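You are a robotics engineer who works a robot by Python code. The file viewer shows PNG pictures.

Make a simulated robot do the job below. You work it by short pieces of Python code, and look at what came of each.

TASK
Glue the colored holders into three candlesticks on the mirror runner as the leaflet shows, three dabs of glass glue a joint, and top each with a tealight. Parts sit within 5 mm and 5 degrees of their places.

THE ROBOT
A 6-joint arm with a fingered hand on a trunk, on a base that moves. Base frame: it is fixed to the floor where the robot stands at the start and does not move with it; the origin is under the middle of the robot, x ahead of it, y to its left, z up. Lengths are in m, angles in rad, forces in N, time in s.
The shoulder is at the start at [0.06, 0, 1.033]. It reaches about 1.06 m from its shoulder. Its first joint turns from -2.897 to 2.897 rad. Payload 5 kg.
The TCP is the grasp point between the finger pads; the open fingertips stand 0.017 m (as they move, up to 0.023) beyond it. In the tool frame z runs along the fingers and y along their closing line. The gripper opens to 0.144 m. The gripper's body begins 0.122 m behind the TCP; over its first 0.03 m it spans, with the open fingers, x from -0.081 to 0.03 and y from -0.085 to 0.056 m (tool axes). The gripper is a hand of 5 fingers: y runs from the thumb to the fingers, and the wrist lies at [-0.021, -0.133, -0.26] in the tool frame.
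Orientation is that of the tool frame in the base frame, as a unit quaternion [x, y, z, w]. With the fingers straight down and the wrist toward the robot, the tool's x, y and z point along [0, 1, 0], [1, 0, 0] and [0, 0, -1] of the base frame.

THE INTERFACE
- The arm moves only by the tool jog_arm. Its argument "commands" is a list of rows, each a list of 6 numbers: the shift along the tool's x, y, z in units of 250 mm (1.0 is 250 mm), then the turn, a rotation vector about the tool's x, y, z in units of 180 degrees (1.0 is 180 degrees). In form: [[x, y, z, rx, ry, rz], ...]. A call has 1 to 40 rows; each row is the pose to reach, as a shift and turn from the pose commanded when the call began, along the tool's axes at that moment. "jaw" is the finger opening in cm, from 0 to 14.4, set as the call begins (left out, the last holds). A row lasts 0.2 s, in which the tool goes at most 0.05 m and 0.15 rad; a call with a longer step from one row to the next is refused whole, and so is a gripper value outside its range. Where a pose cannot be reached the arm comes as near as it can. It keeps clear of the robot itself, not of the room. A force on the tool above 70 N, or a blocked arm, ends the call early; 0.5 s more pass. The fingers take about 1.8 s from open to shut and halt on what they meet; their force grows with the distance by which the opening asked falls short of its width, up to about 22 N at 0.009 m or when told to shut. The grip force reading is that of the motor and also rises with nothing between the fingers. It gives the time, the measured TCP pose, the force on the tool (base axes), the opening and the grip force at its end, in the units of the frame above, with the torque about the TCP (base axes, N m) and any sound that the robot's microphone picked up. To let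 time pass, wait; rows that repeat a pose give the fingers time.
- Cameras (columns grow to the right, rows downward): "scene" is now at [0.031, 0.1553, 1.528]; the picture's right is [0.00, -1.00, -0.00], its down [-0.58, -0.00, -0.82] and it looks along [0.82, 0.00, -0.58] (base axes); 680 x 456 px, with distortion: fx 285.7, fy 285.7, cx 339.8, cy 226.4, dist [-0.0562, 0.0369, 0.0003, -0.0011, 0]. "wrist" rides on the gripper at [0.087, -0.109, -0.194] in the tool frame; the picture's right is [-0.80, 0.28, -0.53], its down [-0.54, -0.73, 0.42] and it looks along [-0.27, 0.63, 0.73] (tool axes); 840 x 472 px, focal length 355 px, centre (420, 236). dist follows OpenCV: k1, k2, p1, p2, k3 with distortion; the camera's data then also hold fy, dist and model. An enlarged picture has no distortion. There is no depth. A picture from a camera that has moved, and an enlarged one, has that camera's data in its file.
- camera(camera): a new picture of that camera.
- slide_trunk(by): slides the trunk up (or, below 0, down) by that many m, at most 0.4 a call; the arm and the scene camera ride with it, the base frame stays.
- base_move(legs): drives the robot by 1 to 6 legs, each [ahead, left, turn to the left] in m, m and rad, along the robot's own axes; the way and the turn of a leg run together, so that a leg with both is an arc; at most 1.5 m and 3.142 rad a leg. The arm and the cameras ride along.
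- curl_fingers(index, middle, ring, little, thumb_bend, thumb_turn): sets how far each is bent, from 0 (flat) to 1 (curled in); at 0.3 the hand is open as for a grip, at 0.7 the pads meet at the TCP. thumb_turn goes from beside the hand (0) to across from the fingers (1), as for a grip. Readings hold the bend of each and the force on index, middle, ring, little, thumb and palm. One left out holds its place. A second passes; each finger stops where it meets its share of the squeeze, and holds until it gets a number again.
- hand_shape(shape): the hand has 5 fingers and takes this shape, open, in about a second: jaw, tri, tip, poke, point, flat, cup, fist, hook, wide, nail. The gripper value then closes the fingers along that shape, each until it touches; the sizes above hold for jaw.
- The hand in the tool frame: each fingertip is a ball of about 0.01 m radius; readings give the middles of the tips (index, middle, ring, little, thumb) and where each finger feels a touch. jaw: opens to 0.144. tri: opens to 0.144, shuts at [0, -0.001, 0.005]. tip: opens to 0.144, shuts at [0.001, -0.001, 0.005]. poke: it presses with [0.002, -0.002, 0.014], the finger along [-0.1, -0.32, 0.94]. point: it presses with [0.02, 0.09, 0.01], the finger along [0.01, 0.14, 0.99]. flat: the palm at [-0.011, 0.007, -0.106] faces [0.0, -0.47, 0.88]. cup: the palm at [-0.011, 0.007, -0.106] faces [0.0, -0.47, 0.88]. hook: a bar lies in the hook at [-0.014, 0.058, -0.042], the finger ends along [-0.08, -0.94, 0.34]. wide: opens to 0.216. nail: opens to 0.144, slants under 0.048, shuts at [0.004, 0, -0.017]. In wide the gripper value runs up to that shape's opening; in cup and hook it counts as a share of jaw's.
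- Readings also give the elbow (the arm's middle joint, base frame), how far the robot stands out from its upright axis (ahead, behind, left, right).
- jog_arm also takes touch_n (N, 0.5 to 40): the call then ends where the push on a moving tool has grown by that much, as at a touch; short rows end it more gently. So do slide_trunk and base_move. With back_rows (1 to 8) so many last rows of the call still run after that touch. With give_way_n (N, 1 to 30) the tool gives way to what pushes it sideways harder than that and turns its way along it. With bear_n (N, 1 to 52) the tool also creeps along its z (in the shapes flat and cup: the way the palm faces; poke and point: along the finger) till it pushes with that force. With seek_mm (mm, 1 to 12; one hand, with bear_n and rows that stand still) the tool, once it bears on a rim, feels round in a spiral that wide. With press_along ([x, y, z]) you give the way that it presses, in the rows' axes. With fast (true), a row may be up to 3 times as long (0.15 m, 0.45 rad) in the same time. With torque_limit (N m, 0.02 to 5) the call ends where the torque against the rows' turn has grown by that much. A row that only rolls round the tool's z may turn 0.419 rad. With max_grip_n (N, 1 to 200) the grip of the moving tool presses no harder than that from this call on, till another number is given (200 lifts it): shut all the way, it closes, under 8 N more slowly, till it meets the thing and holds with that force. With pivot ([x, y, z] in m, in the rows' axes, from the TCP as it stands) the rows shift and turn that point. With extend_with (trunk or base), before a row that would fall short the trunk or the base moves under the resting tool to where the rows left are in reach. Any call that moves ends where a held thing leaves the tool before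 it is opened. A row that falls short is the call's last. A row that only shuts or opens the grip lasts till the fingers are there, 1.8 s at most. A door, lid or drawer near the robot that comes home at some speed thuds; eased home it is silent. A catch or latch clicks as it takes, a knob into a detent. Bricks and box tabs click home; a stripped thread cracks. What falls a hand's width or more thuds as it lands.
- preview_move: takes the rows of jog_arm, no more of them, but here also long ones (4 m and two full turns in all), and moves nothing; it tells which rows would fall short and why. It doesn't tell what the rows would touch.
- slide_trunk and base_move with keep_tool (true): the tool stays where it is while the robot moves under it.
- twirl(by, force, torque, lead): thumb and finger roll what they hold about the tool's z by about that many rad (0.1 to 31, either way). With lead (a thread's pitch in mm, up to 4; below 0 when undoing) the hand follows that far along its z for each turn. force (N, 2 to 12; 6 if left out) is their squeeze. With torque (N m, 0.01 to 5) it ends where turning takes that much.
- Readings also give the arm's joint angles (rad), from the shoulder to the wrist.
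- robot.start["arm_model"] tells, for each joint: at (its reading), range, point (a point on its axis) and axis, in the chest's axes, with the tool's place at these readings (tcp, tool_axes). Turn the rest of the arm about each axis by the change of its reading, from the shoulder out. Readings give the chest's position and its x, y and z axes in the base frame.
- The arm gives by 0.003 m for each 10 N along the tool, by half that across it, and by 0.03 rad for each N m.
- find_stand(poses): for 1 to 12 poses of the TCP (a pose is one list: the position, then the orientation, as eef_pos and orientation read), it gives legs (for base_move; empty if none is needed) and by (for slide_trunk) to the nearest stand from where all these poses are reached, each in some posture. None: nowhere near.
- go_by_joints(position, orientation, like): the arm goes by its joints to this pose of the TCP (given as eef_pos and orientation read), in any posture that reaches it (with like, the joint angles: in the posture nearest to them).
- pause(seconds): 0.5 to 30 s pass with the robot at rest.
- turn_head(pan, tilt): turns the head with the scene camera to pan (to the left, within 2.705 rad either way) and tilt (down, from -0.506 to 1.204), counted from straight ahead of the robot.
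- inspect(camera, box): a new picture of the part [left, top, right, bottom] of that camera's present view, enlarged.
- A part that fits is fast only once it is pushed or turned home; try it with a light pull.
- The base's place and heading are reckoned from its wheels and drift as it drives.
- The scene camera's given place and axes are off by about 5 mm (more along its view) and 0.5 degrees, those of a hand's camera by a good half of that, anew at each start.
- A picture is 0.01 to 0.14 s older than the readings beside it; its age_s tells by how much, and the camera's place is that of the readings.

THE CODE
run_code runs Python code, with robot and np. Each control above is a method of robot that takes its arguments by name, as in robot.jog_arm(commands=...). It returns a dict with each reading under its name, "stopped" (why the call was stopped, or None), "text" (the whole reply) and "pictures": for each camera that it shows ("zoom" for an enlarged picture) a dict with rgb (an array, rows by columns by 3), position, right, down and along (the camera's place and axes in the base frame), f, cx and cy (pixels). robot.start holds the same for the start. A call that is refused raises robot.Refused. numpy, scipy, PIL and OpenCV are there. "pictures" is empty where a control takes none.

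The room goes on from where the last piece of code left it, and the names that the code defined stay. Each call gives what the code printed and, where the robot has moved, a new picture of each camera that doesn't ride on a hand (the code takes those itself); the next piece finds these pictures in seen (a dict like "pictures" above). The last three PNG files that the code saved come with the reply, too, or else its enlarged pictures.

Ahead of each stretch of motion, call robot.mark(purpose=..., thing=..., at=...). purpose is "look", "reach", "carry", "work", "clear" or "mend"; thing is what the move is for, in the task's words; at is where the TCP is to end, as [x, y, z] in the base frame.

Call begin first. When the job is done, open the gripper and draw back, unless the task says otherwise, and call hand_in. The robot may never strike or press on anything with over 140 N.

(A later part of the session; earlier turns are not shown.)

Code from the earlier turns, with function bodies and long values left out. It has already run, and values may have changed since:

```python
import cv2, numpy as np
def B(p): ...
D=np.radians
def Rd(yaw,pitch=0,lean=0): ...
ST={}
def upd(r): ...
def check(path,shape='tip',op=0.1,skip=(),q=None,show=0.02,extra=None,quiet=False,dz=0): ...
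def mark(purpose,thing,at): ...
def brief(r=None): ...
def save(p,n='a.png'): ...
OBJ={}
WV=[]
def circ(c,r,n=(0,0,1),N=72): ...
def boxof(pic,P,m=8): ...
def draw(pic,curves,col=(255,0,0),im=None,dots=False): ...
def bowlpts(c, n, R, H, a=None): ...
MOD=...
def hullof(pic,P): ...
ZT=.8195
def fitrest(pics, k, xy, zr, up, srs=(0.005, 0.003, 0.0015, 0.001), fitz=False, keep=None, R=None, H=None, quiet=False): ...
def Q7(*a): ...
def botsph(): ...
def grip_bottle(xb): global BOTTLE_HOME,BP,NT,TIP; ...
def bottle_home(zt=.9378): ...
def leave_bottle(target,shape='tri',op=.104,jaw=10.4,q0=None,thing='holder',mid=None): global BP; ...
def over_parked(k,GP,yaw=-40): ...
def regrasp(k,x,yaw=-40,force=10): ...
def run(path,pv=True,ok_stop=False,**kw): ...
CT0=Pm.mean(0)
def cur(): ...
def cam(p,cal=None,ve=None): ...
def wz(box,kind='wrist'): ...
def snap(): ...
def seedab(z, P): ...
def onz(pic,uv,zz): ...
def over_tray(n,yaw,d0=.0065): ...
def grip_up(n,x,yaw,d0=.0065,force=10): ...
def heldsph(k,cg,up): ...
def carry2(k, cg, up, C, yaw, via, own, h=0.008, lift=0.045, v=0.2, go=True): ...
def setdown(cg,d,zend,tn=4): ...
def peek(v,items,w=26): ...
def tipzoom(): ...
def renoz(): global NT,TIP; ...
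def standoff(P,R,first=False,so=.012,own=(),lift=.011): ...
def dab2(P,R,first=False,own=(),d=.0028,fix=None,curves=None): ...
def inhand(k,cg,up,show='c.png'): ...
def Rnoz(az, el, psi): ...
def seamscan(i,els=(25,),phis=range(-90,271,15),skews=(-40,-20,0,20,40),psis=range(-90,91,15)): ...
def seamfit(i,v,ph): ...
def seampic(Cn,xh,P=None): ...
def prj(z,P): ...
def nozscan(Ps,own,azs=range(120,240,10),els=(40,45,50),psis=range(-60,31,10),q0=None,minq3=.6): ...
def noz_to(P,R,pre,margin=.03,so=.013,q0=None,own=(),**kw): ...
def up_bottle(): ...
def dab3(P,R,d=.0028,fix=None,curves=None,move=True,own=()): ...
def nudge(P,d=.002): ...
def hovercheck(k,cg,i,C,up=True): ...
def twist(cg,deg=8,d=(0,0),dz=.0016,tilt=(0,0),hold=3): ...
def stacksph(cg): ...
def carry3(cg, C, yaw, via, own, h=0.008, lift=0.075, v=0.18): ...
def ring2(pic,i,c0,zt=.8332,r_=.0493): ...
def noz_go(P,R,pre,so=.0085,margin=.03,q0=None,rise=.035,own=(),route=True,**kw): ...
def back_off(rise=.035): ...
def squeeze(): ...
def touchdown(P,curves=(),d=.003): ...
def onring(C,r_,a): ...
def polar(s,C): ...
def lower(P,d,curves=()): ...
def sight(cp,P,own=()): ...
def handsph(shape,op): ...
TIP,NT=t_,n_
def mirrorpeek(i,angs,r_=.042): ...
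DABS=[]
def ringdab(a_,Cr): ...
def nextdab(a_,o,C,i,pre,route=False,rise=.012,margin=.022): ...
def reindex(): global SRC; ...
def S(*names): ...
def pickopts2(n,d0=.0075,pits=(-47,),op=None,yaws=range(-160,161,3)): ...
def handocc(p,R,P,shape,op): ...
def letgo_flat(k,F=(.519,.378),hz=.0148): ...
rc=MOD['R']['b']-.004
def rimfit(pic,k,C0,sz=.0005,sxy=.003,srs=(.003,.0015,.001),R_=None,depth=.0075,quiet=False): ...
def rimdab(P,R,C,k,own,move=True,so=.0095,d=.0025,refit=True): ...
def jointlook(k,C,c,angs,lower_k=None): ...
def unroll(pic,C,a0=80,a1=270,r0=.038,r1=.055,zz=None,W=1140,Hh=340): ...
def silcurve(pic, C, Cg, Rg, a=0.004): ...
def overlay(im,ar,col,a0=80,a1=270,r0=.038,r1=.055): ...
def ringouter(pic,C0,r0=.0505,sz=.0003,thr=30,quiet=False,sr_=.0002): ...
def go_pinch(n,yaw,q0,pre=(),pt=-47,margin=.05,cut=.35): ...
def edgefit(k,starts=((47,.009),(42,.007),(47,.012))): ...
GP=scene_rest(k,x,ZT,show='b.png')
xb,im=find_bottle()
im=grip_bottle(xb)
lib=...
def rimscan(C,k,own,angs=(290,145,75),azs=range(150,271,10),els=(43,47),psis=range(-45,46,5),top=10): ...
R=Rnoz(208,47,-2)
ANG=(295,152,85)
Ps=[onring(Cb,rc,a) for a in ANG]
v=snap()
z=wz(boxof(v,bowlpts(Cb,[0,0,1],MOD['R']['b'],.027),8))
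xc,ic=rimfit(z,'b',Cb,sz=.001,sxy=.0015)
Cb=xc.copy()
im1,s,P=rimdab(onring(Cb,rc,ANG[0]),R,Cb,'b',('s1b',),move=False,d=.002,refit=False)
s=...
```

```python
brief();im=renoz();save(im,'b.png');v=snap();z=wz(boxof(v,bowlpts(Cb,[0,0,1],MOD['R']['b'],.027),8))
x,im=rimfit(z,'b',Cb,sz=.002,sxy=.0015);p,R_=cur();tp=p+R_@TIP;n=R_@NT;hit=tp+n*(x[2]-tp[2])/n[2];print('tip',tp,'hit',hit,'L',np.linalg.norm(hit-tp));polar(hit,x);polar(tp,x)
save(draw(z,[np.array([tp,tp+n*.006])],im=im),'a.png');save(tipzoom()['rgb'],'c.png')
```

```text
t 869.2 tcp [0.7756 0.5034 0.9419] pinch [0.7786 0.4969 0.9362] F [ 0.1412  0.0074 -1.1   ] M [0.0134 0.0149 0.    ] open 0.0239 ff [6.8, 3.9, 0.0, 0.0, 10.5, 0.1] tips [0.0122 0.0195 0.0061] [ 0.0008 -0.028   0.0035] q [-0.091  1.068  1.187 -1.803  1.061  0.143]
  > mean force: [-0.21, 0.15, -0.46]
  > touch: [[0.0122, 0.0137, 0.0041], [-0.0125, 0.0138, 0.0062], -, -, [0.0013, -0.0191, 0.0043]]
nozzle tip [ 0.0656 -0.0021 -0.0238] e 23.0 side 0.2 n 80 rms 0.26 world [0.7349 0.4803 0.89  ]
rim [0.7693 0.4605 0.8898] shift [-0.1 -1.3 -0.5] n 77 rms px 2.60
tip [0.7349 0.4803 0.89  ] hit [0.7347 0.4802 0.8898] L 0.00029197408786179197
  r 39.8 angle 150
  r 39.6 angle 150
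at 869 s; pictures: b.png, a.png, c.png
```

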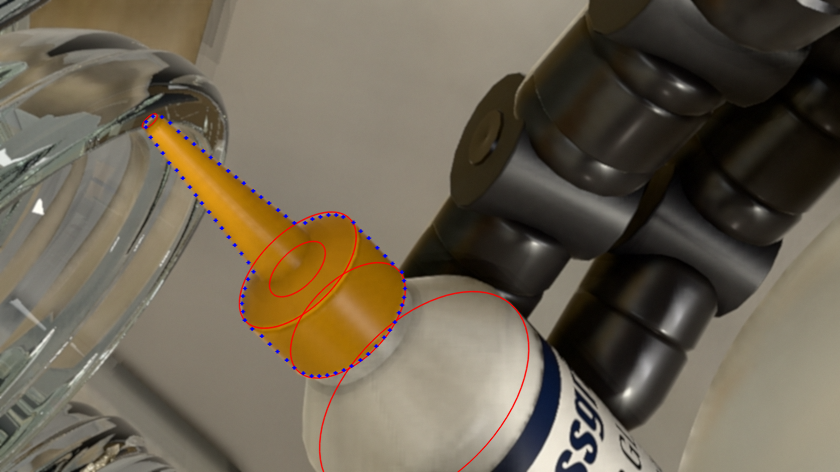

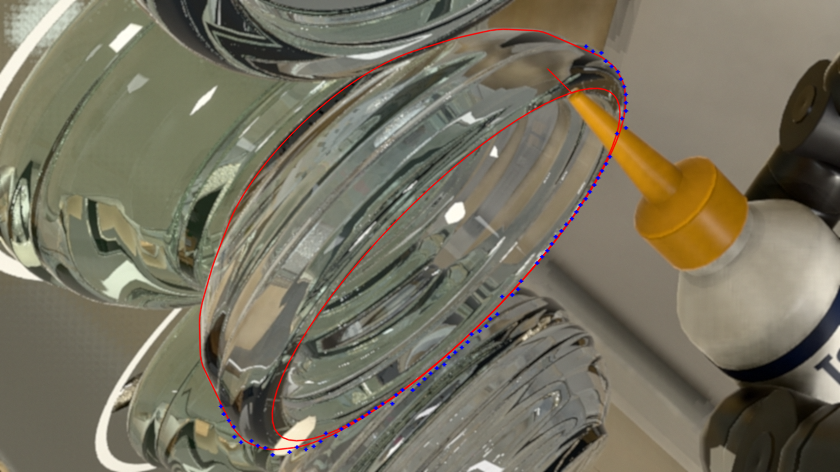

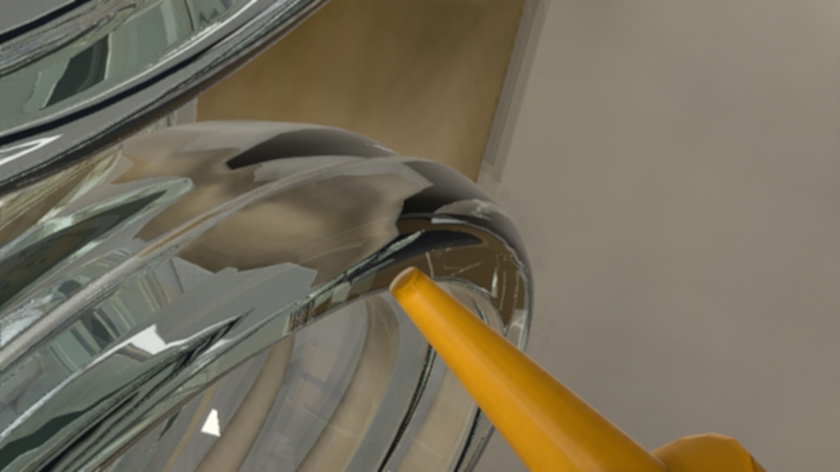

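```python
P=hit;im,s,z=lower(P,-n*.0023+[0,0,.0003],[circ(x,rc)]);save(im,'a.png')
if s is not None: polar(s,x)
```

```text
t 870.0 tip-P [1.4 1.7 2.5]
  no dab seen
at 870 s; pictures: scene, a.png
```

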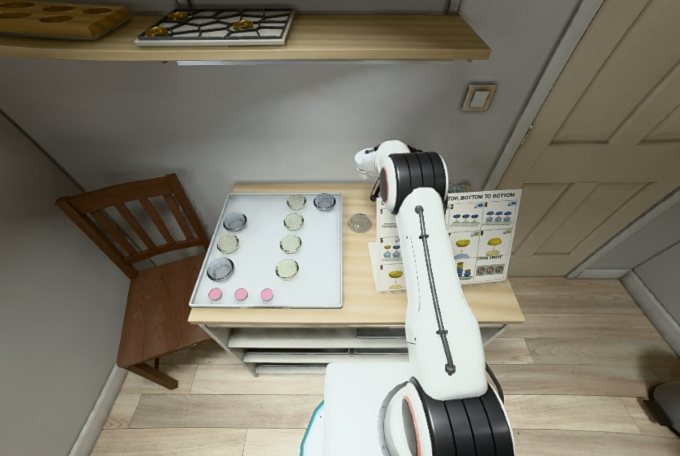

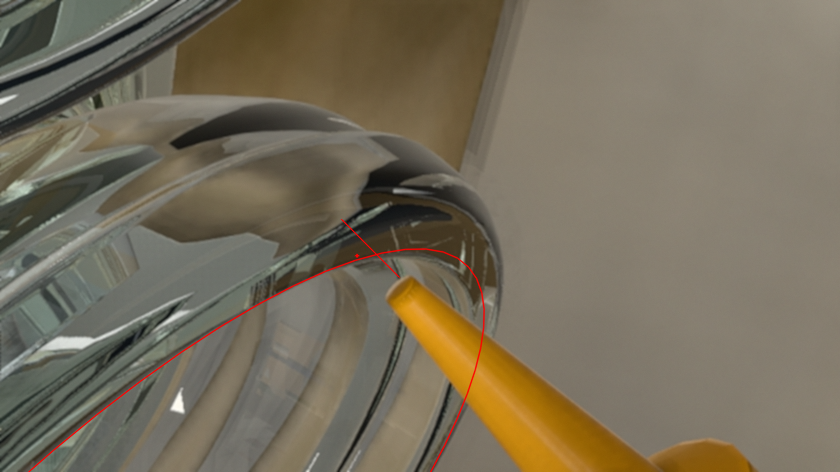

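```python
renoz();p,R_=cur();n=R_@NT
im,s,z=lower(P,n*.0017+np.array([np.cos(D(152)),np.sin(D(152)),0])*.0008,[circ(x-[0,0,.0006],rc)]);save(im,'a.png');save(z['rgb'],'b.png')
if s is not None: polar(s,x)
```

```text
nozzle tip [ 0.0657 -0.0029 -0.0238] e 22.7 side -0.0 n 80 rms 0.29 world [0.7362 0.4812 0.8925]
t 870.9 tip-P [-0.4  0.4  2.5]
  dab seen, area 3184 off mm [ 5.2 -4.5  0. ]
  r 33.1 angle 153
at 871 s; pictures: scene, a.png, b.png
```

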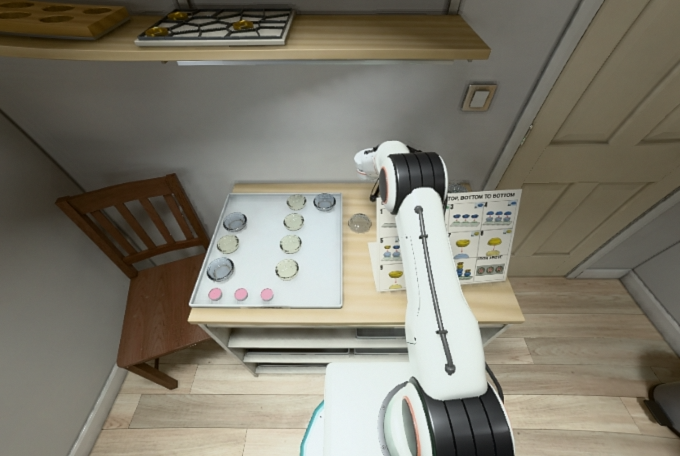

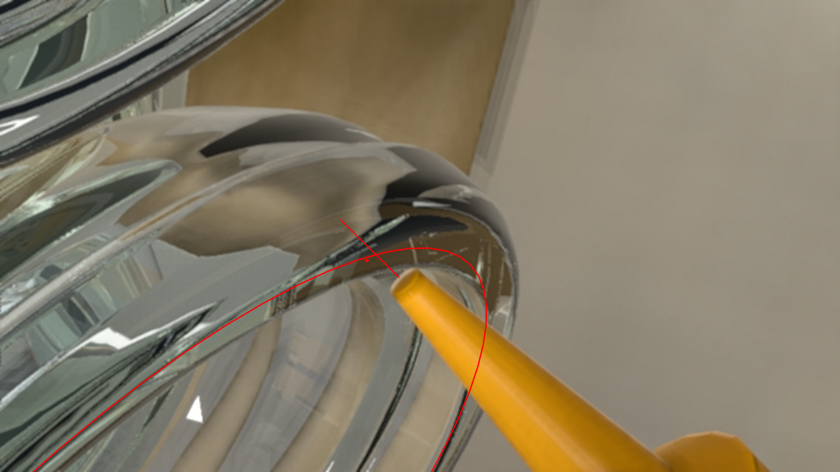

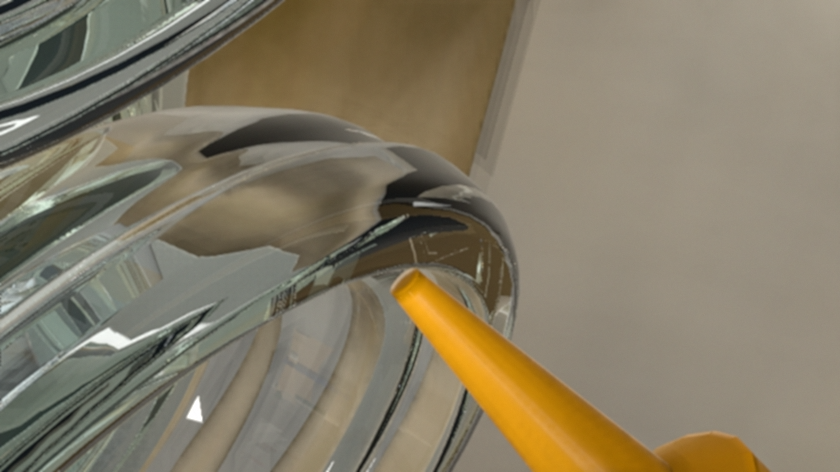

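```python
brief()
upd(robot.jog_arm(commands=[[0]*6]*3,jaw=0,max_grip_n=3.3));brief();renoz();za=tipzoom();save(za['rgb'],'a.png')
```

```text
t 870.9 tcp [0.775  0.5044 0.944 ] pinch [0.778  0.498  0.9383] F [ 0.7061  0.0369 -0.9   ] M [-0.006  -0.0216  0.    ] open 0.024 ff [6.1, 4.3, 0.0, 0.0, 10.2, 0.0] tips [0.0122 0.0195 0.0061] [ 0.0008 -0.028   0.0035] q [-0.091  1.066  1.185 -1.799  1.061  0.14 ]
  > mean force: [-0.04, 0.37, -0.42]
  > touch: [[0.0117, 0.0118, 0.0046], [-0.0126, 0.013, 0.0057], -, -, [0.0, -0.0187, 0.0043]]
t 872.0 tcp [0.775  0.5039 0.9442] pinch [0.779  0.498  0.9381] F [-0.3641  0.1934 -0.9   ] M [0.006  0.0216 0.01  ] open 0.0242 ff [3.6, 1.7, 0.0, 0.0, 5.0, 0.0] tips [0.0134 0.0204 0.006 ] [-0.0006 -0.0276  0.0056] q [-0.091  1.066  1.185 -1.799  1.061  0.14 ]
  > mean force: [-0.02, -0.03, -0.34]
  > touch: [[0.0112, 0.0121, 0.0031], [-0.0121, 0.0145, 0.0059], -, -, [0.0, -0.0187, 0.0041]]
nozzle tip [ 0.0651 -0.0046 -0.0237] e 22.9 side -1.6 n 80 rms 0.28 world [0.7347 0.4791 0.8935]
at 872 s; pictures: scene, a.png
```

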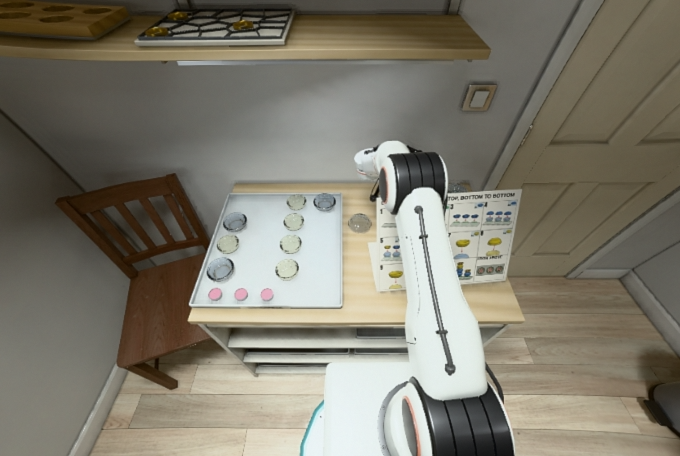

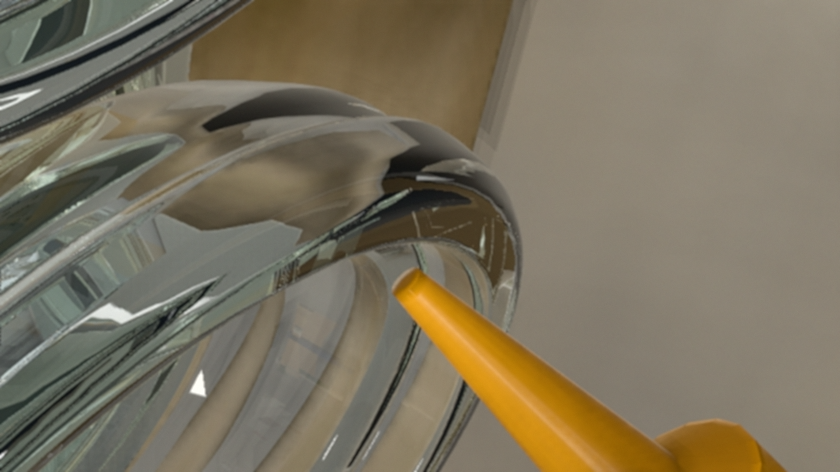

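```python
p,R_=cur()
run([(p+[0,0,-.0006],R_)]*5,pv=False,jaw=0,max_grip_n=10);brief();renoz();za=tipzoom();save(za['rgb'],'a.png')
```

```text
t 873.1 tcp [0.775  0.5039 0.9442] pinch [0.7777 0.4983 0.9374] F [ 0.4685  0.5201 -0.6   ] M [-0.0357  0.0052  0.02  ] open 0.0255 ff [6.4, 4.8, 0.0, 0.0, 11.0, 0.1] tips [0.0134 0.0204 0.006 ] [ 0.0012 -0.0265  0.0035] q [-0.091  1.066  1.185 -1.799  1.061  0.14 ]
  > mean force: [0.01, 0.3, -0.6]
  > touch: [[0.0122, 0.0125, 0.0039], [-0.0114, 0.0142, 0.0052], -, -, [0.0009, -0.0186, 0.0038]]
nozzle tip [ 0.0656 -0.0037 -0.0238] e 22.6 side -1.1 n 79 rms 0.27 world [0.7344 0.4797 0.8927]
at 873 s; pictures: scene, a.png
```

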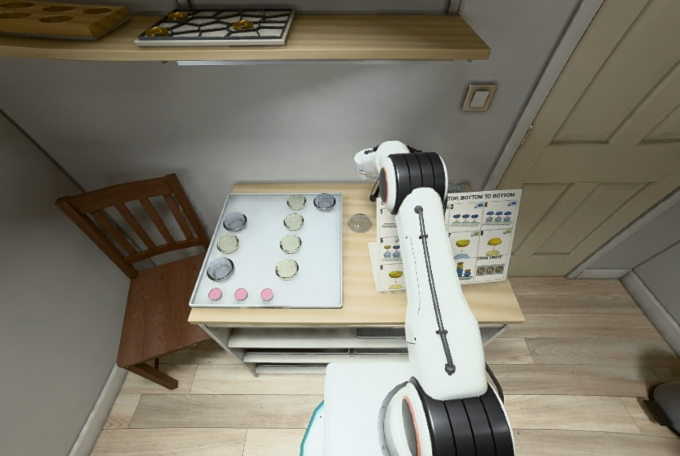

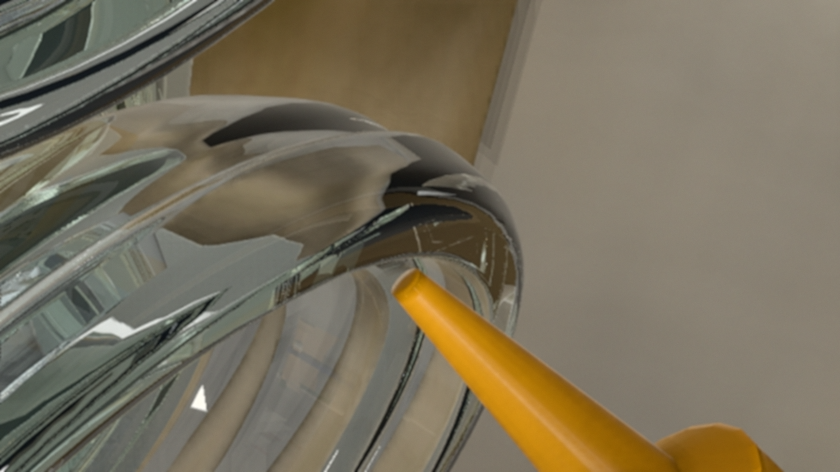

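```python
im,s,z=lower(P,[0,0,-.0017],[circ(x-[0,0,.0006],rc)]);save(im,'a.png');brief()
```

```text
t 873.8 tip-P [-0.1 -0.   0.8]
  no dab seen
t 873.8 tcp [0.7752 0.5048 0.9419] pinch [0.7779 0.4992 0.9351] F [-0.5054  0.186  -0.7   ] M [ 0.0297 -0.0268 -0.02  ] open 0.0255 ff [6.4, 4.8, 0.0, 0.0, 11.1, 0.0] tips [0.0134 0.0204 0.006 ] [ 0.0012 -0.0265  0.0035] q [-0.093  1.072  1.183 -1.801  1.061  0.143]
  > mean force: [-0.29, -0.38, -0.67]
  > touch: [[0.0119, 0.0134, 0.0037], [-0.0117, 0.0139, 0.0045], -, -, [0.0015, -0.0185, 0.0041]]
at 874 s; pictures: scene, a.png
```

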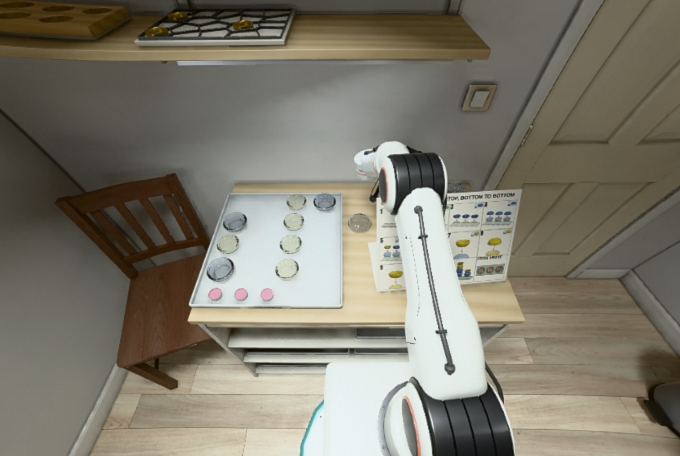

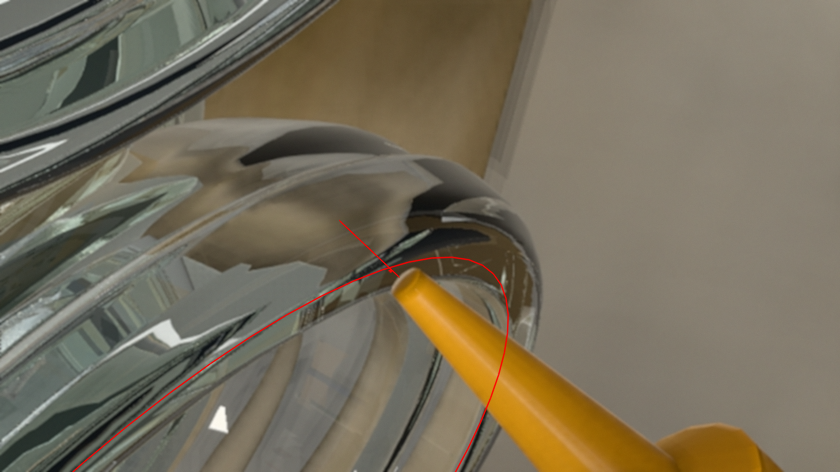

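```python
im,s,z=lower(P,[.0021,-.001,.0004],[circ(x-[0,0,.0006],rc)]);save(im,'a.png');brief()
```

```text
t 874.5 tip-P [ 2.2 -2.5  1.1]
  dab seen, area 4875 off mm [-3.6 -4.6  0. ]
t 874.5 tcp [0.7776 0.5024 0.9422] pinch [0.7803 0.4968 0.9354] F [-0.2603 -0.4385 -1.    ] M [-0.0297  0.0268  0.01  ] open 0.0255 ff [6.3, 4.8, 0.0, 0.1, 11.1, 0.0] tips [0.0134 0.0204 0.006 ] [ 0.0012 -0.0265  0.0035] q [-0.089  1.065  1.194 -1.806  1.058  0.148]
  > mean force: [0.43, -0.57, -1.04]
  > touch: [[0.0121, 0.0135, 0.0041], [-0.0118, 0.014, 0.0054], -, -, [0.001, -0.0186, 0.0039]]
at 875 s; pictures: scene, a.png
```

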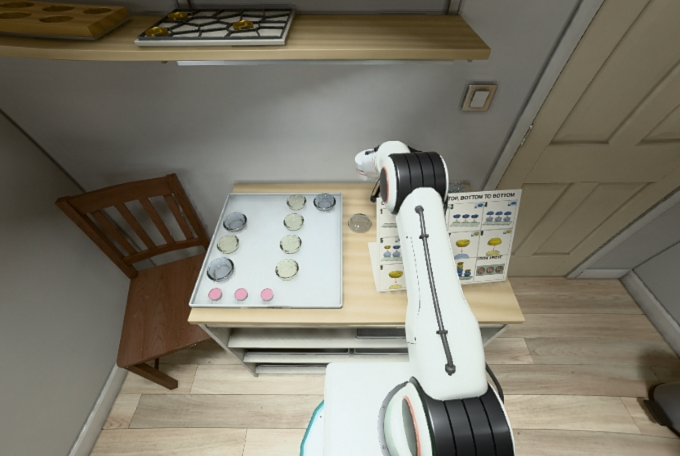

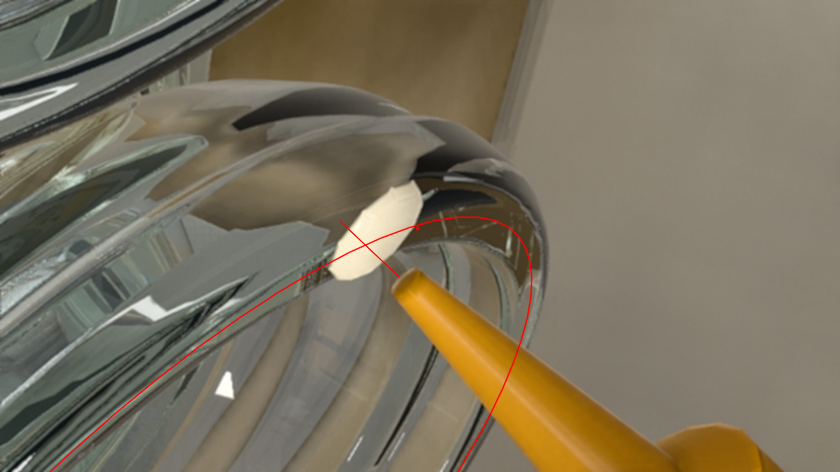

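```python
Cb=np.array([.769,.4611,.8901]);bias=np.array([.0024,.0013,-.0011])
im,s,P=rimdab(onring(Cb,rc-.0003,85)+bias,R,Cb,'b',('s1b',),d=.0024,refit=False,so=.0105);save(im,'a.png');print('since',ST['r']['time']-DABS[0])
```

```text
nozzle tip [ 0.0656 -0.0019 -0.0246] e 23.1 side 0.4 n 80 rms 0.30 world [0.7798 0.5083 0.8953]
  off axis mm [ 1.1 -4.3  0.7]
t 877.6 tip-P [ 2.4 -0.1  2.5] F [0.05, 0.05, -0.64]
  no dab seen
since 12.0
at 878 s; pictures: scene, a.png
```

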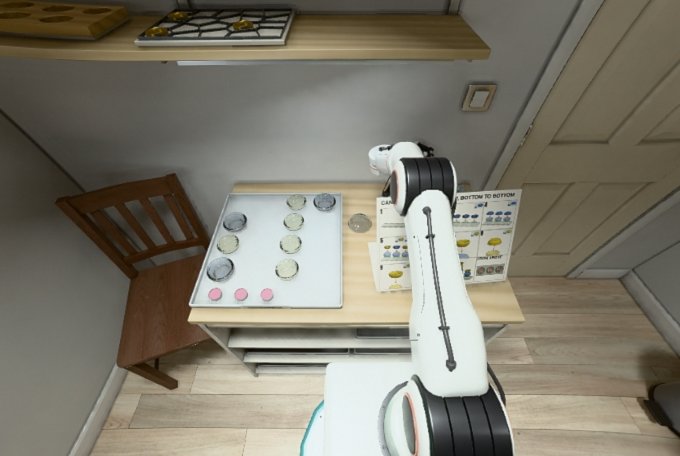

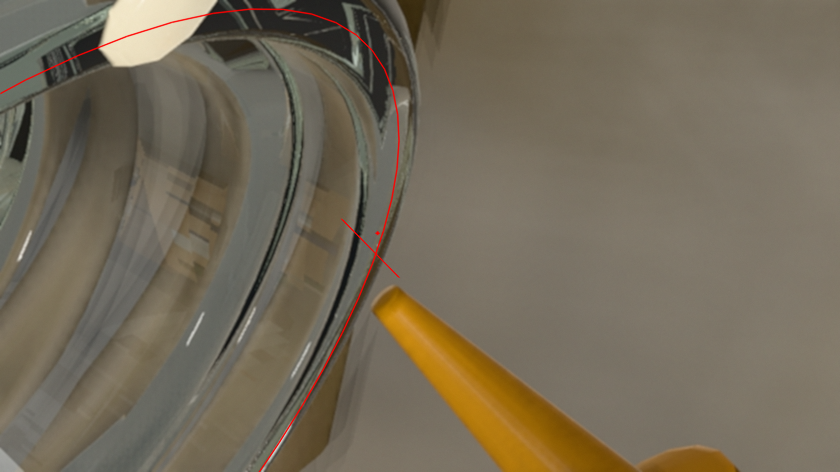

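```python
brief();im=renoz();v=snap();z=wz(boxof(v,bowlpts(Cb,[0,0,1],MOD['R']['b'],.027),8))
x,im=rimfit(z,'b',Cb,sz=.002,sxy=.0015);p,R_=cur();tp=p+R_@TIP;n=R_@NT
for b_ in (0,1):
    t_=tp-bias*b_;hit=t_+n*(x[2]-t_[2])/n[2];print('bias',b_,'tip',t_,'hit',hit,'L %.4f'%np.linalg.norm(hit-t_));polar(hit,x)
save(draw(z,[np.array([tp,tp+n*.006])],im=im),'a.png');save(tipzoom()['rgb'],'c.png');print(n)
```

```text
t 877.6 tcp [0.8192 0.5235 0.943 ] pinch [0.8231 0.5179 0.9361] F [ 0.9364 -0.3051 -0.2   ] M [-0.0193 -0.0364  0.    ] open 0.0235 ff [6.4, 4.0, 0.0, 0.0, 10.4, 0.0] tips [0.0132 0.0208 0.008 ] [ 0.0008 -0.0271  0.004 ] q [-0.024  1.112  1.096 -1.778  0.997  0.108]
  > mean force: [0.05, 0.05, -0.64]
  > touch: [[0.0123, 0.013, 0.0046], [-0.0121, 0.0147, 0.006], -, -, [0.0015, -0.019, 0.0035]]
nozzle tip [ 0.0661 -0.0028 -0.0229] e 22.1 side -0.2 n 80 rms 0.28 world [0.7788 0.5    0.891 ]
rim [0.7685 0.4609 0.8904] shift [-0.5 -0.2  0.3] n 82 rms px 2.69
bias 0 tip [0.7788 0.5    0.891 ] hit [0.7783 0.4998 0.8904] L 0.0007
  r 40.2 angle 76
bias 1 tip [0.7764 0.4987 0.8921] hit [0.775  0.4981 0.8904] L 0.0023
  r 37.8 angle 80
[-0.6224 -0.2931 -0.7257]
at 878 s; pictures: a.png, c.png
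```

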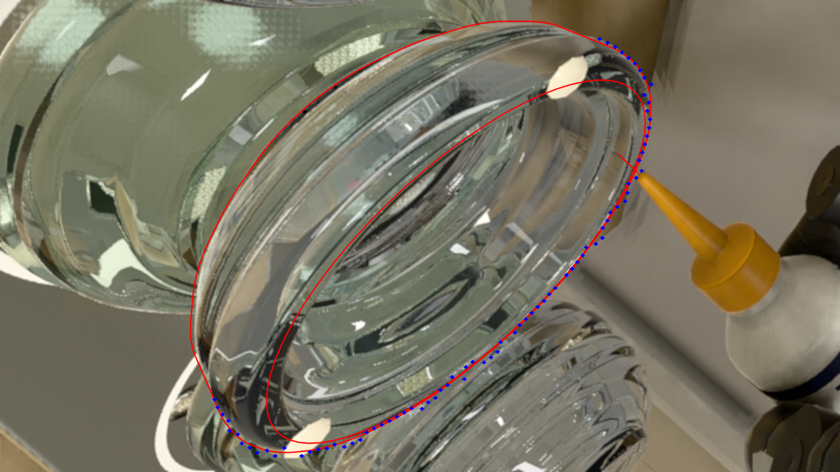

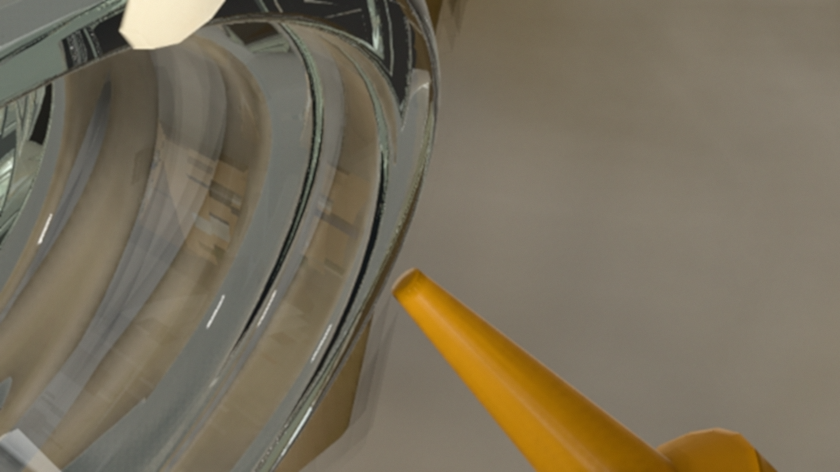

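```python
P=onring(Cb,rc,78);im,s,z=lower(P,[.001,.0017,-.001],[circ(Cb-[0,0,.001],rc)]);save(im,'a.png');brief()
```

```text
t 878.3 tip-P [1.5 1.2 0.1]
  dab seen, area 4607 off mm [-0.7 -1.   0. ]
t 878.3 tcp [0.8191 0.5242 0.9423] pinch [0.823  0.5185 0.9354] F [ 0.4458 -0.4015  0.5   ] M [-0.0141 -0.0007 -0.02  ] open 0.0235 ff [6.4, 4.0, 0.1, 0.0, 10.5, 0.0] tips [0.0132 0.0208 0.008 ] [ 0.0008 -0.0271  0.004 ] q [-0.024  1.117  1.087 -1.777  0.997  0.103]
  > mean force: [0.07, -0.01, -0.65]
  > touch: [[0.0122, 0.0139, 0.0042], [-0.0118, 0.0143, 0.0055], -, -, [0.0009, -0.0195, 0.0041]]
at 878 s; pictures: scene, a.png
```

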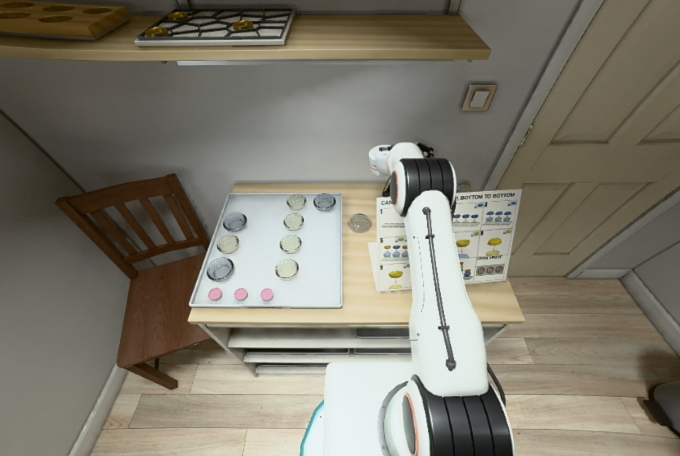

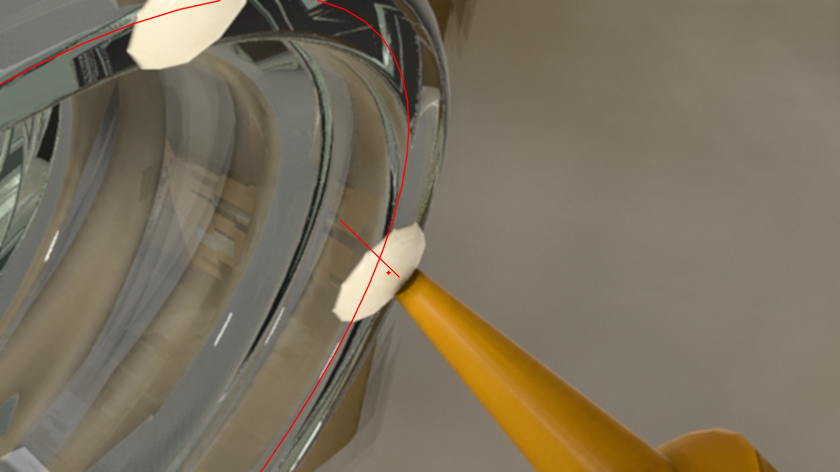

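```python
bottle_home()
leave_bottle(over_parked('b',GP+[.0015,.001,0]),op=.0976,jaw=9.8,thing='blue holder');brief()
v=snap();z=wz(boxof(v,bowlpts(np.r_[GP[:2],ZT],[0,0,-1],MOD['R']['b'],.027),10));x,im=fitrest([z],'b',GP[:2],ZT,False,srs=(.003,.0015,.001),H=.027);save(im[0],'a.png');print('since',ST['r']['time']-DABS[0])
```

```text
stop: stopped in row 3: the force on the tool changed by as much a
bottle tip [0.3814 0.0852 0.939 ] t 887.2
rows 49 ikerr 0.0000 maxdq 0.20 q_end [-0.28  0.69  1.75 -1.3   0.7   1.72] |q6|min 0.45 {}
t 900.8 tcp [0.5194 0.3772 0.8749] pinch [0.514  0.3811 0.8697] F [-0.0148  0.2825 -1.    ] M [-0.0208 -0.0082  0.    ] open 0.0975 ff [0.0, 0.0, 0.1, 0.0, 0.0, 0.0] tips [0.0122 0.0587 0.006 ] [ 0.0011 -0.0598  0.0043] q [-0.281  0.684  1.758 -1.312  0.702  1.735]
rest [0.5187 0.3759 0.8195] n [89] rms 0.61
since 35.19999999999993
at 901 s; pictures: scene, a.png
```

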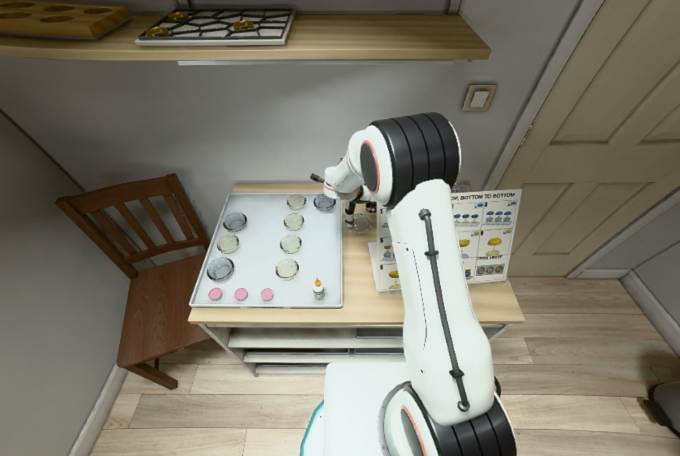

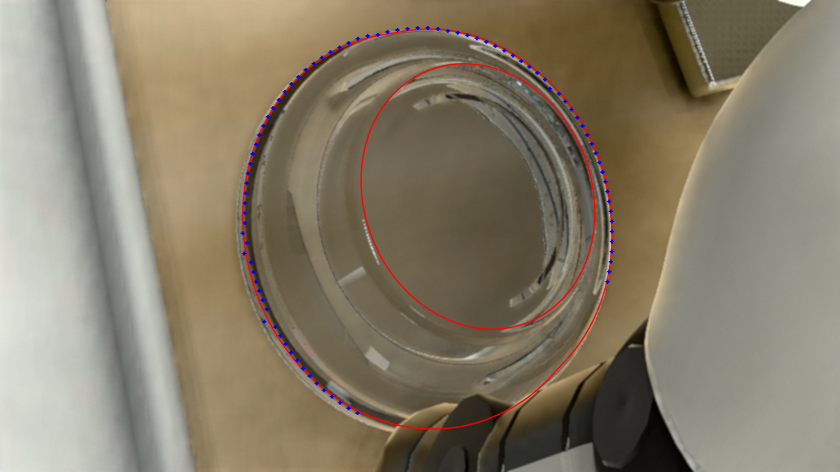

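```python
x[:2]+=[-.0004,-.0001]
cg=regrasp('b',x);snap();cg0=inhand('b',cg,False);cg=cg0+(cg0-cg)*.6;print(cg)
Cb=np.array([.7698,.4612,.8895]);OBJ['s1b'][:2]=Cb[:2]
for yaw in (-50,-42,-35,-28):
    R=Rd(yaw,0,-.5);print(yaw,end=' ');check([(Cb-R@cg,R)],'tri',.098,skip=('s1b',),show=.03)
via=[(.60,.41,.918),(.68,.44,.93)]
pa=carry2('b',cg,False,Cb,-40,via,'s1b',go=False)
```

```text
t 904.7 tcp [0.5188 0.3762 0.8388] pinch [0.5126 0.3785 0.8338] F [ 1.0703 -0.1565  0.    ] M [ 0.0862 -0.0238  0.01  ] open 0.0741 ff [5.1, 4.3, 0.0, 0.0, 8.8, 0.1] tips [0.0128 0.0463 0.0056] [-0.0005 -0.0509  0.0043] q [-0.279  0.759  1.737 -1.358  0.672  1.813]
  > mean force: [0.13, 0.1, 0.06]
  > touch: [[0.0118, 0.0387, 0.0077], [-0.0108, 0.0375, 0.0079], -, -, [0.0005, -0.0422, 0.0074]]
cg model [ 0.0002 -0.0009  0.0193] seen [-0.0005 -0.0017  0.0193] touch y -0.0015500000000000028
[-0.0004 -0.0015  0.0193]
-50 rows 1 ikerr 0.0000 maxdq 0.58 q_end [ 0.13  0.81  1.41 -1.03  0.67  1.23] |q6|min 0.67 {'s2b': (0.0124, 'mtip', 0), 's0b': (0.0235, 'ttip', 0), 's2c': (0.009, 'mtip', 0)}
-42 rows 1 ikerr 0.0000 maxdq 0.69 q_end [ 0.16  0.79  1.45 -0.97  0.54  1.12] |q6|min 0.54 {'s2b': (0.0185, 'mtip', 0), 's2c': (0.016, 'mtip', 0)}
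-35 rows 1 ikerr 0.0000 maxdq 0.84 q_end [ 0.18  0.78  1.48 -0.87  0.44  0.97] |q6|min 0.44 {'s2b': (0.0246, 'mtip', 0), 's2c': (0.0228, 'mtip', 0)}
-28 rows 1 ikerr 0.0000 maxdq 1.07 q_end [ 0.21  0.77  1.49 -0.71  0.34  0.74] |q6|min 0.34 {}
rows 8 ikerr 0.0000 maxdq 0.16 q_end [ 0.14  0.73  1.48 -0.91  0.56  1.03] |q6|min 0.56 {'leaflet': (0.0257, 'side3', 0), 's1b': (0.0276, 'held', 7), 's0b': (0.02, 'held', 2)}
rows 3 ikerr 0.0000 maxdq 0.03 q_end [ 0.16  0.77  1.46 -0.93  0.52  1.06] |q6|min 0.52 {}
at 905 s; pictures: scene, c.png
```

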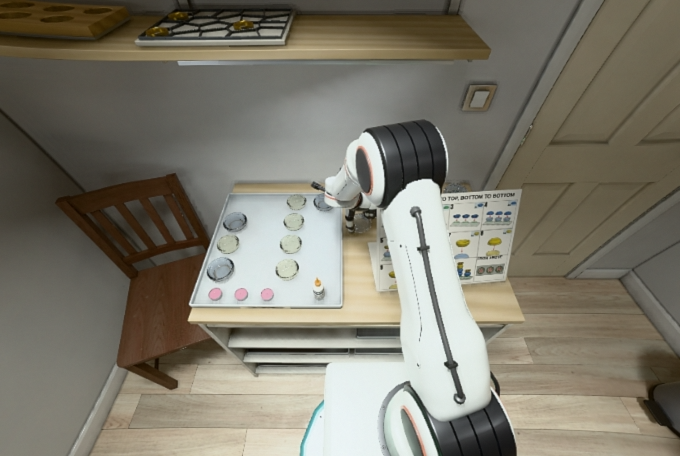

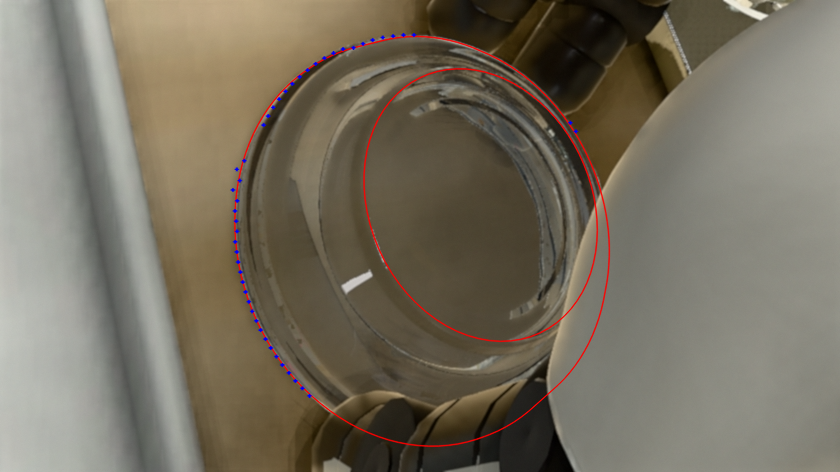

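```python
lib='''
def rimhover(k,cg,C,i):
    v=snap();p,R=cur();c=p+R@cg;Rk=MOD['R'][k];print('held by model',c,'since %.1f'%(ST['r']['time']-DABS[0]))
    z=wz(boxof(v,np.r_[bowlpts(C,[0,0,1],Rk,.027),bowlpts(c,[0,0,-1],Rk,.027)],8));cp=cam(z)['position'];u=(cp-C)[:2];u/=np.linalg.norm(u)
    xh,im=fitrest([z],k,c[:2],c[2],False,srs=(.0015,.001),H=.027,keep=lambda P:((P[:,:2]-c[:2])@u<.012)&(P[:,2]<c[2]+.008))
    xl,im2=fitrest([z],k,C[:2],C[2],True,srs=(.0015,.001),H=.027,keep=lambda P:((P[:,:2]-C[:2])@u>.016)&(P[:,2]>C[2]-.008))
    print('held-lower mm: seen',((xh-xl)[:2]*1000).round(1),'model',((c-C)[:2]*1000).round(1))
    save(draw(z,[hullof(z,bowlpts(C,[0,0,1],Rk,.027))],col=(0,255,0),im=draw(z,[hullof(z,bowlpts(c,[0,0,-1],Rk,.027))])),'a.png');save(im2[0],'b.png');save(z['rgb'],'c.png');return c,xh,xl
'''
open('/workdir/lib66.py','w').write(lib);exec(lib)
carry2('b',cg,False,Cb,-40,via,'s1b',h=.009);brief()
c,xh,xl=rimhover('b',cg,Cb,1)
xr,E=ringouter(WV[-1],np.array([.7712,.460,.833]))
```

```text
rows 8 ikerr 0.0000 maxdq 0.16 q_end [ 0.14  0.73  1.48 -0.91  0.56  1.03] |q6|min 0.56 {'leaflet': (0.0257, 'side3', 0), 's1b': (0.0285, 'held', 7), 's0b': (0.02, 'held', 2)}
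rows 3 ikerr 0.0000 maxdq 0.03 q_end [ 0.16  0.77  1.46 -0.93  0.52  1.06] |q6|min 0.52 {}
t 908.6 tcp [0.7712 0.46   0.9167] pinch [0.7643 0.4628 0.9119] F [ 0.4458 -0.4015 -1.4   ] M [-0.0201 -0.0223 -0.01  ] open 0.0736 ff [4.8, 3.8, 0.0, 0.0, 8.5, 0.0] tips [0.0128 0.0463 0.0056] [ 0.0013 -0.0511  0.004 ] q [ 0.161  0.766  1.468 -0.946  0.525  1.073]
  > touch: [[0.0121, 0.0386, 0.0077], [-0.0103, 0.0377, 0.0088], -, -, [0.0015, -0.0432, 0.0064]]
held by model [0.7701 0.4593 0.8976] since 43.0
rest [0.7708 0.4605 0.8976] n [8] rms 0.38
rest [0.7701 0.4621 0.8895] n [10] rms 0.57
held-lower mm: seen [ 0.7 -1.6] model [ 0.3 -1.9]
ring outer [0.7698 0.4588 0.833  0.0505] n 51 rms 0.10
at 909 s; pictures: scene, a.png, b.png, c.png
```

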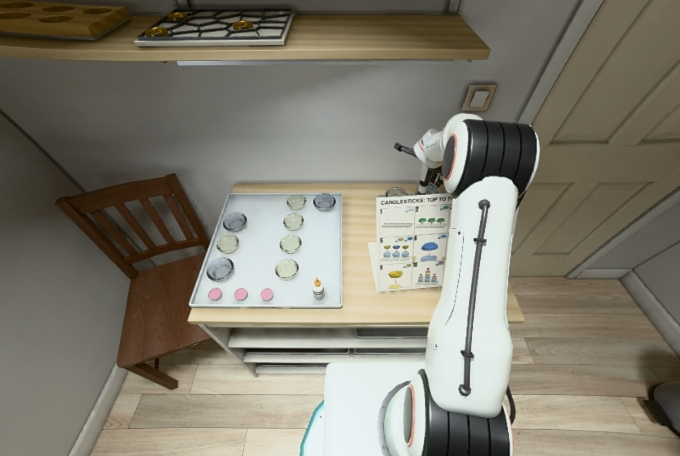

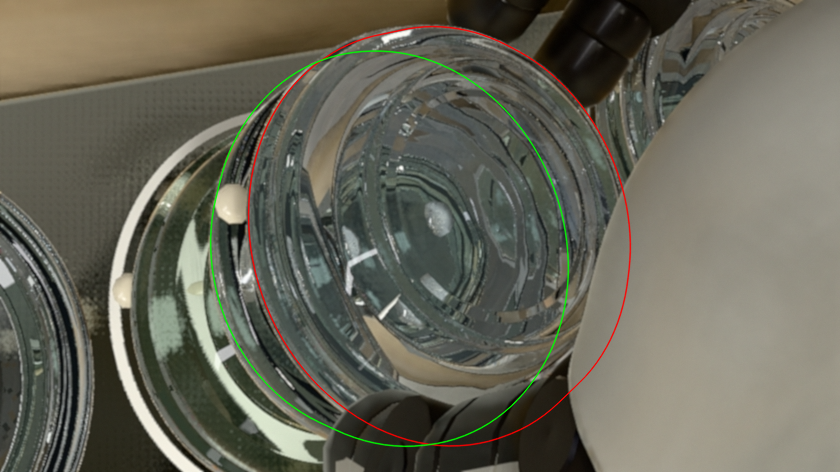

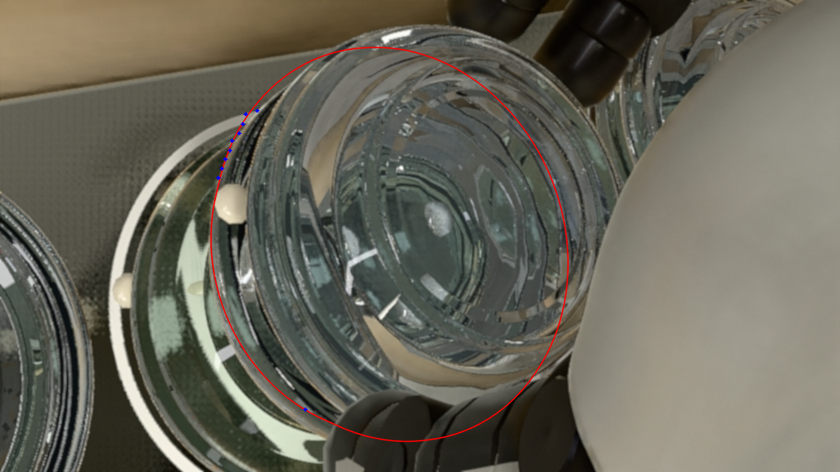

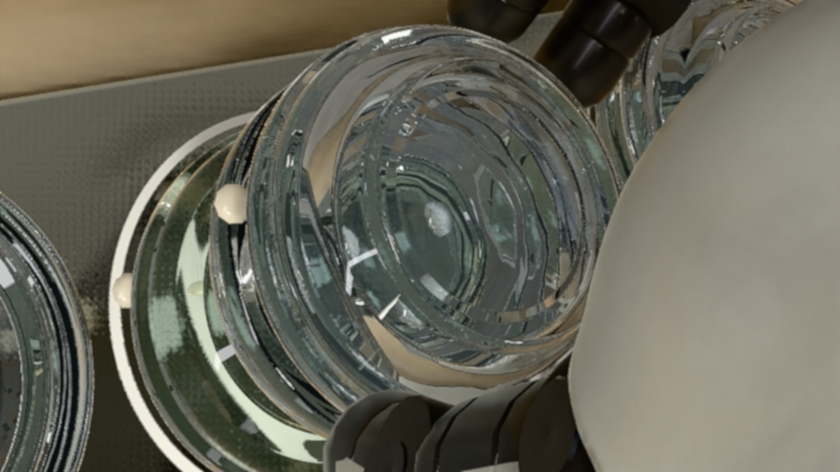

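```python
c,v=setdown(cg,[-.0006,.0005],.8893,tn=4)
mark('work','blue holder',cur()[0])
d=np.clip(np.array([.7698,.4603])-c[:2],-.0012,.0012)
twist(cg,-7,d,dz=.0017,tilt=(.15,-.2),hold=6)
snap();p,R=cur();c=p+R@cg;print('held by model',c,'since',ST['r']['time']-DABS[0])
z=jointlook('b',np.array([.7697,.4606,.8895]),c,(155,292,78))
```

```text
t 910.1 tcp [0.7707 0.4628 0.9068] pinch [0.7641 0.4655 0.9021] F [0.4237 0.0222 1.9   ] M [-0.0253 -0.058  -0.05  ] open 0.0736 ff [5.1, 5.1, 0.0, 0.0, 9.4, 0.1] tips [0.0128 0.0463 0.0056] [ 0.0006 -0.0507  0.0037] q [ 0.159  0.787  1.463 -0.969  0.515  1.105]
  > touch: [[0.012, 0.0392, 0.0075], [-0.0102, 0.038, 0.0078], -, -, [0.0007, -0.0443, 0.0071]]
held by model [0.7707 0.4613 0.8873] since first dab 44.5
t 911.9 tcp [0.7689 0.4618 0.9062] pinch [0.7626 0.4651 0.9014] F [1.0634 1.3301 4.9   ] M [-0.0676  0.0744  0.16  ] open 0.0739 ff [5.4, 4.8, 0.1, 0.0, 10.2, 0.0] tips [0.0129 0.0459 0.006 ] [ 0.0006 -0.0507  0.0037] q [ 0.138  0.803  1.435 -1.021  0.614  1.206]
  > mean force: [0.63, -0.34, 5.37]
  > touch: [[0.012, 0.038, 0.0082], [-0.0099, 0.0377, 0.0083], -, -, [0.0014, -0.0422, 0.0062]]
held by model [0.7692 0.4609 0.8878] since 46.299999999999955
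at 912 s; pictures: scene, a.png, b.png
```

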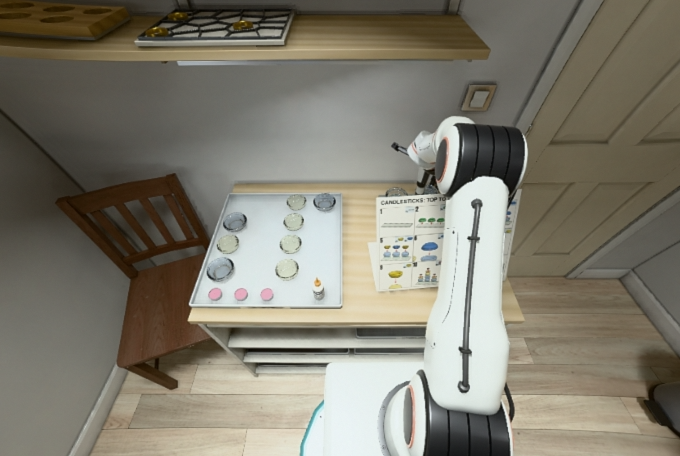

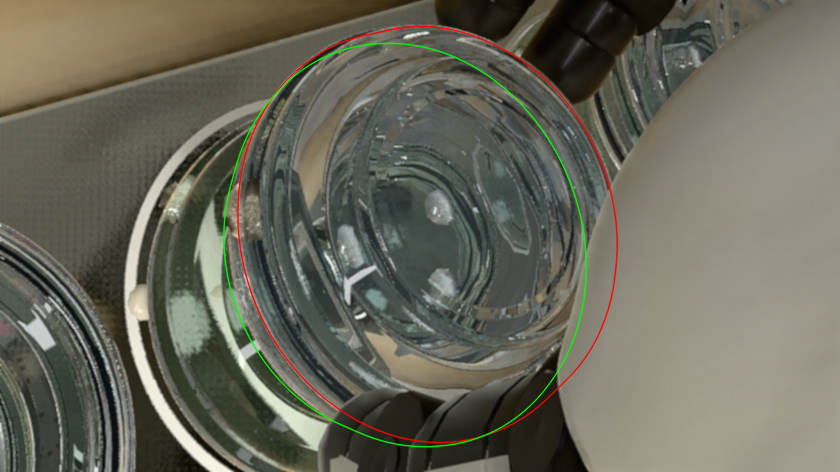

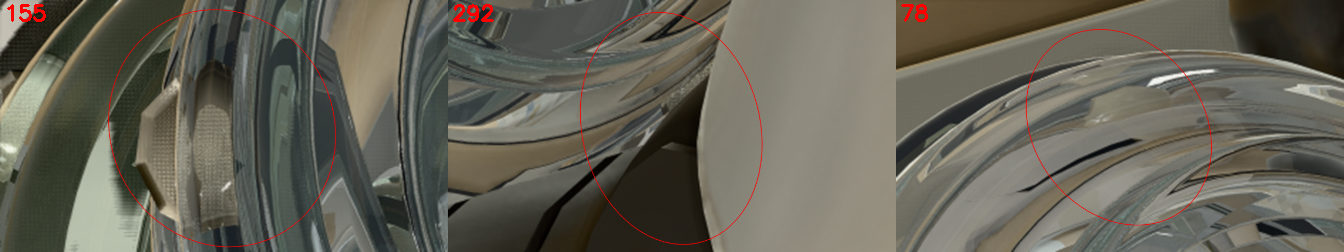

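```python
twist(cg,7,(-.0003,-.0016),dz=.0014,tilt=(-.15,0),hold=6)
snap();p,R=cur();c=p+R@cg;print('held by model',c,'since',ST['r']['time']-DABS[0])
z=jointlook('b',np.array([.7697,.4606,.8895]),c,(155,292,78))
```

```text
t 913.8 tcp [0.7696 0.4607 0.906 ] pinch [0.7635 0.4643 0.9011] F [0.7288 0.9586 6.6   ] M [-0.0461  0.0684 -0.41  ] open 0.0743 ff [6.3, 6.0, 0.1, 0.1, 10.5, 0.0] tips [0.0118 0.0471 0.005 ] [ 0.0022 -0.0498  0.0048] q [ 0.157  0.787  1.466 -0.974  0.522  1.121]
  > mean force: [1.36, -0.45, 7.4]
  > touch: [[0.0124, 0.04, 0.0076], [-0.0098, 0.0382, 0.008], -, -, [0.0033, -0.0421, 0.0067]]
held by model [0.7692 0.4605 0.8872] since 48.19999999999993
at 914 s; pictures: scene, a.png, b.png
```

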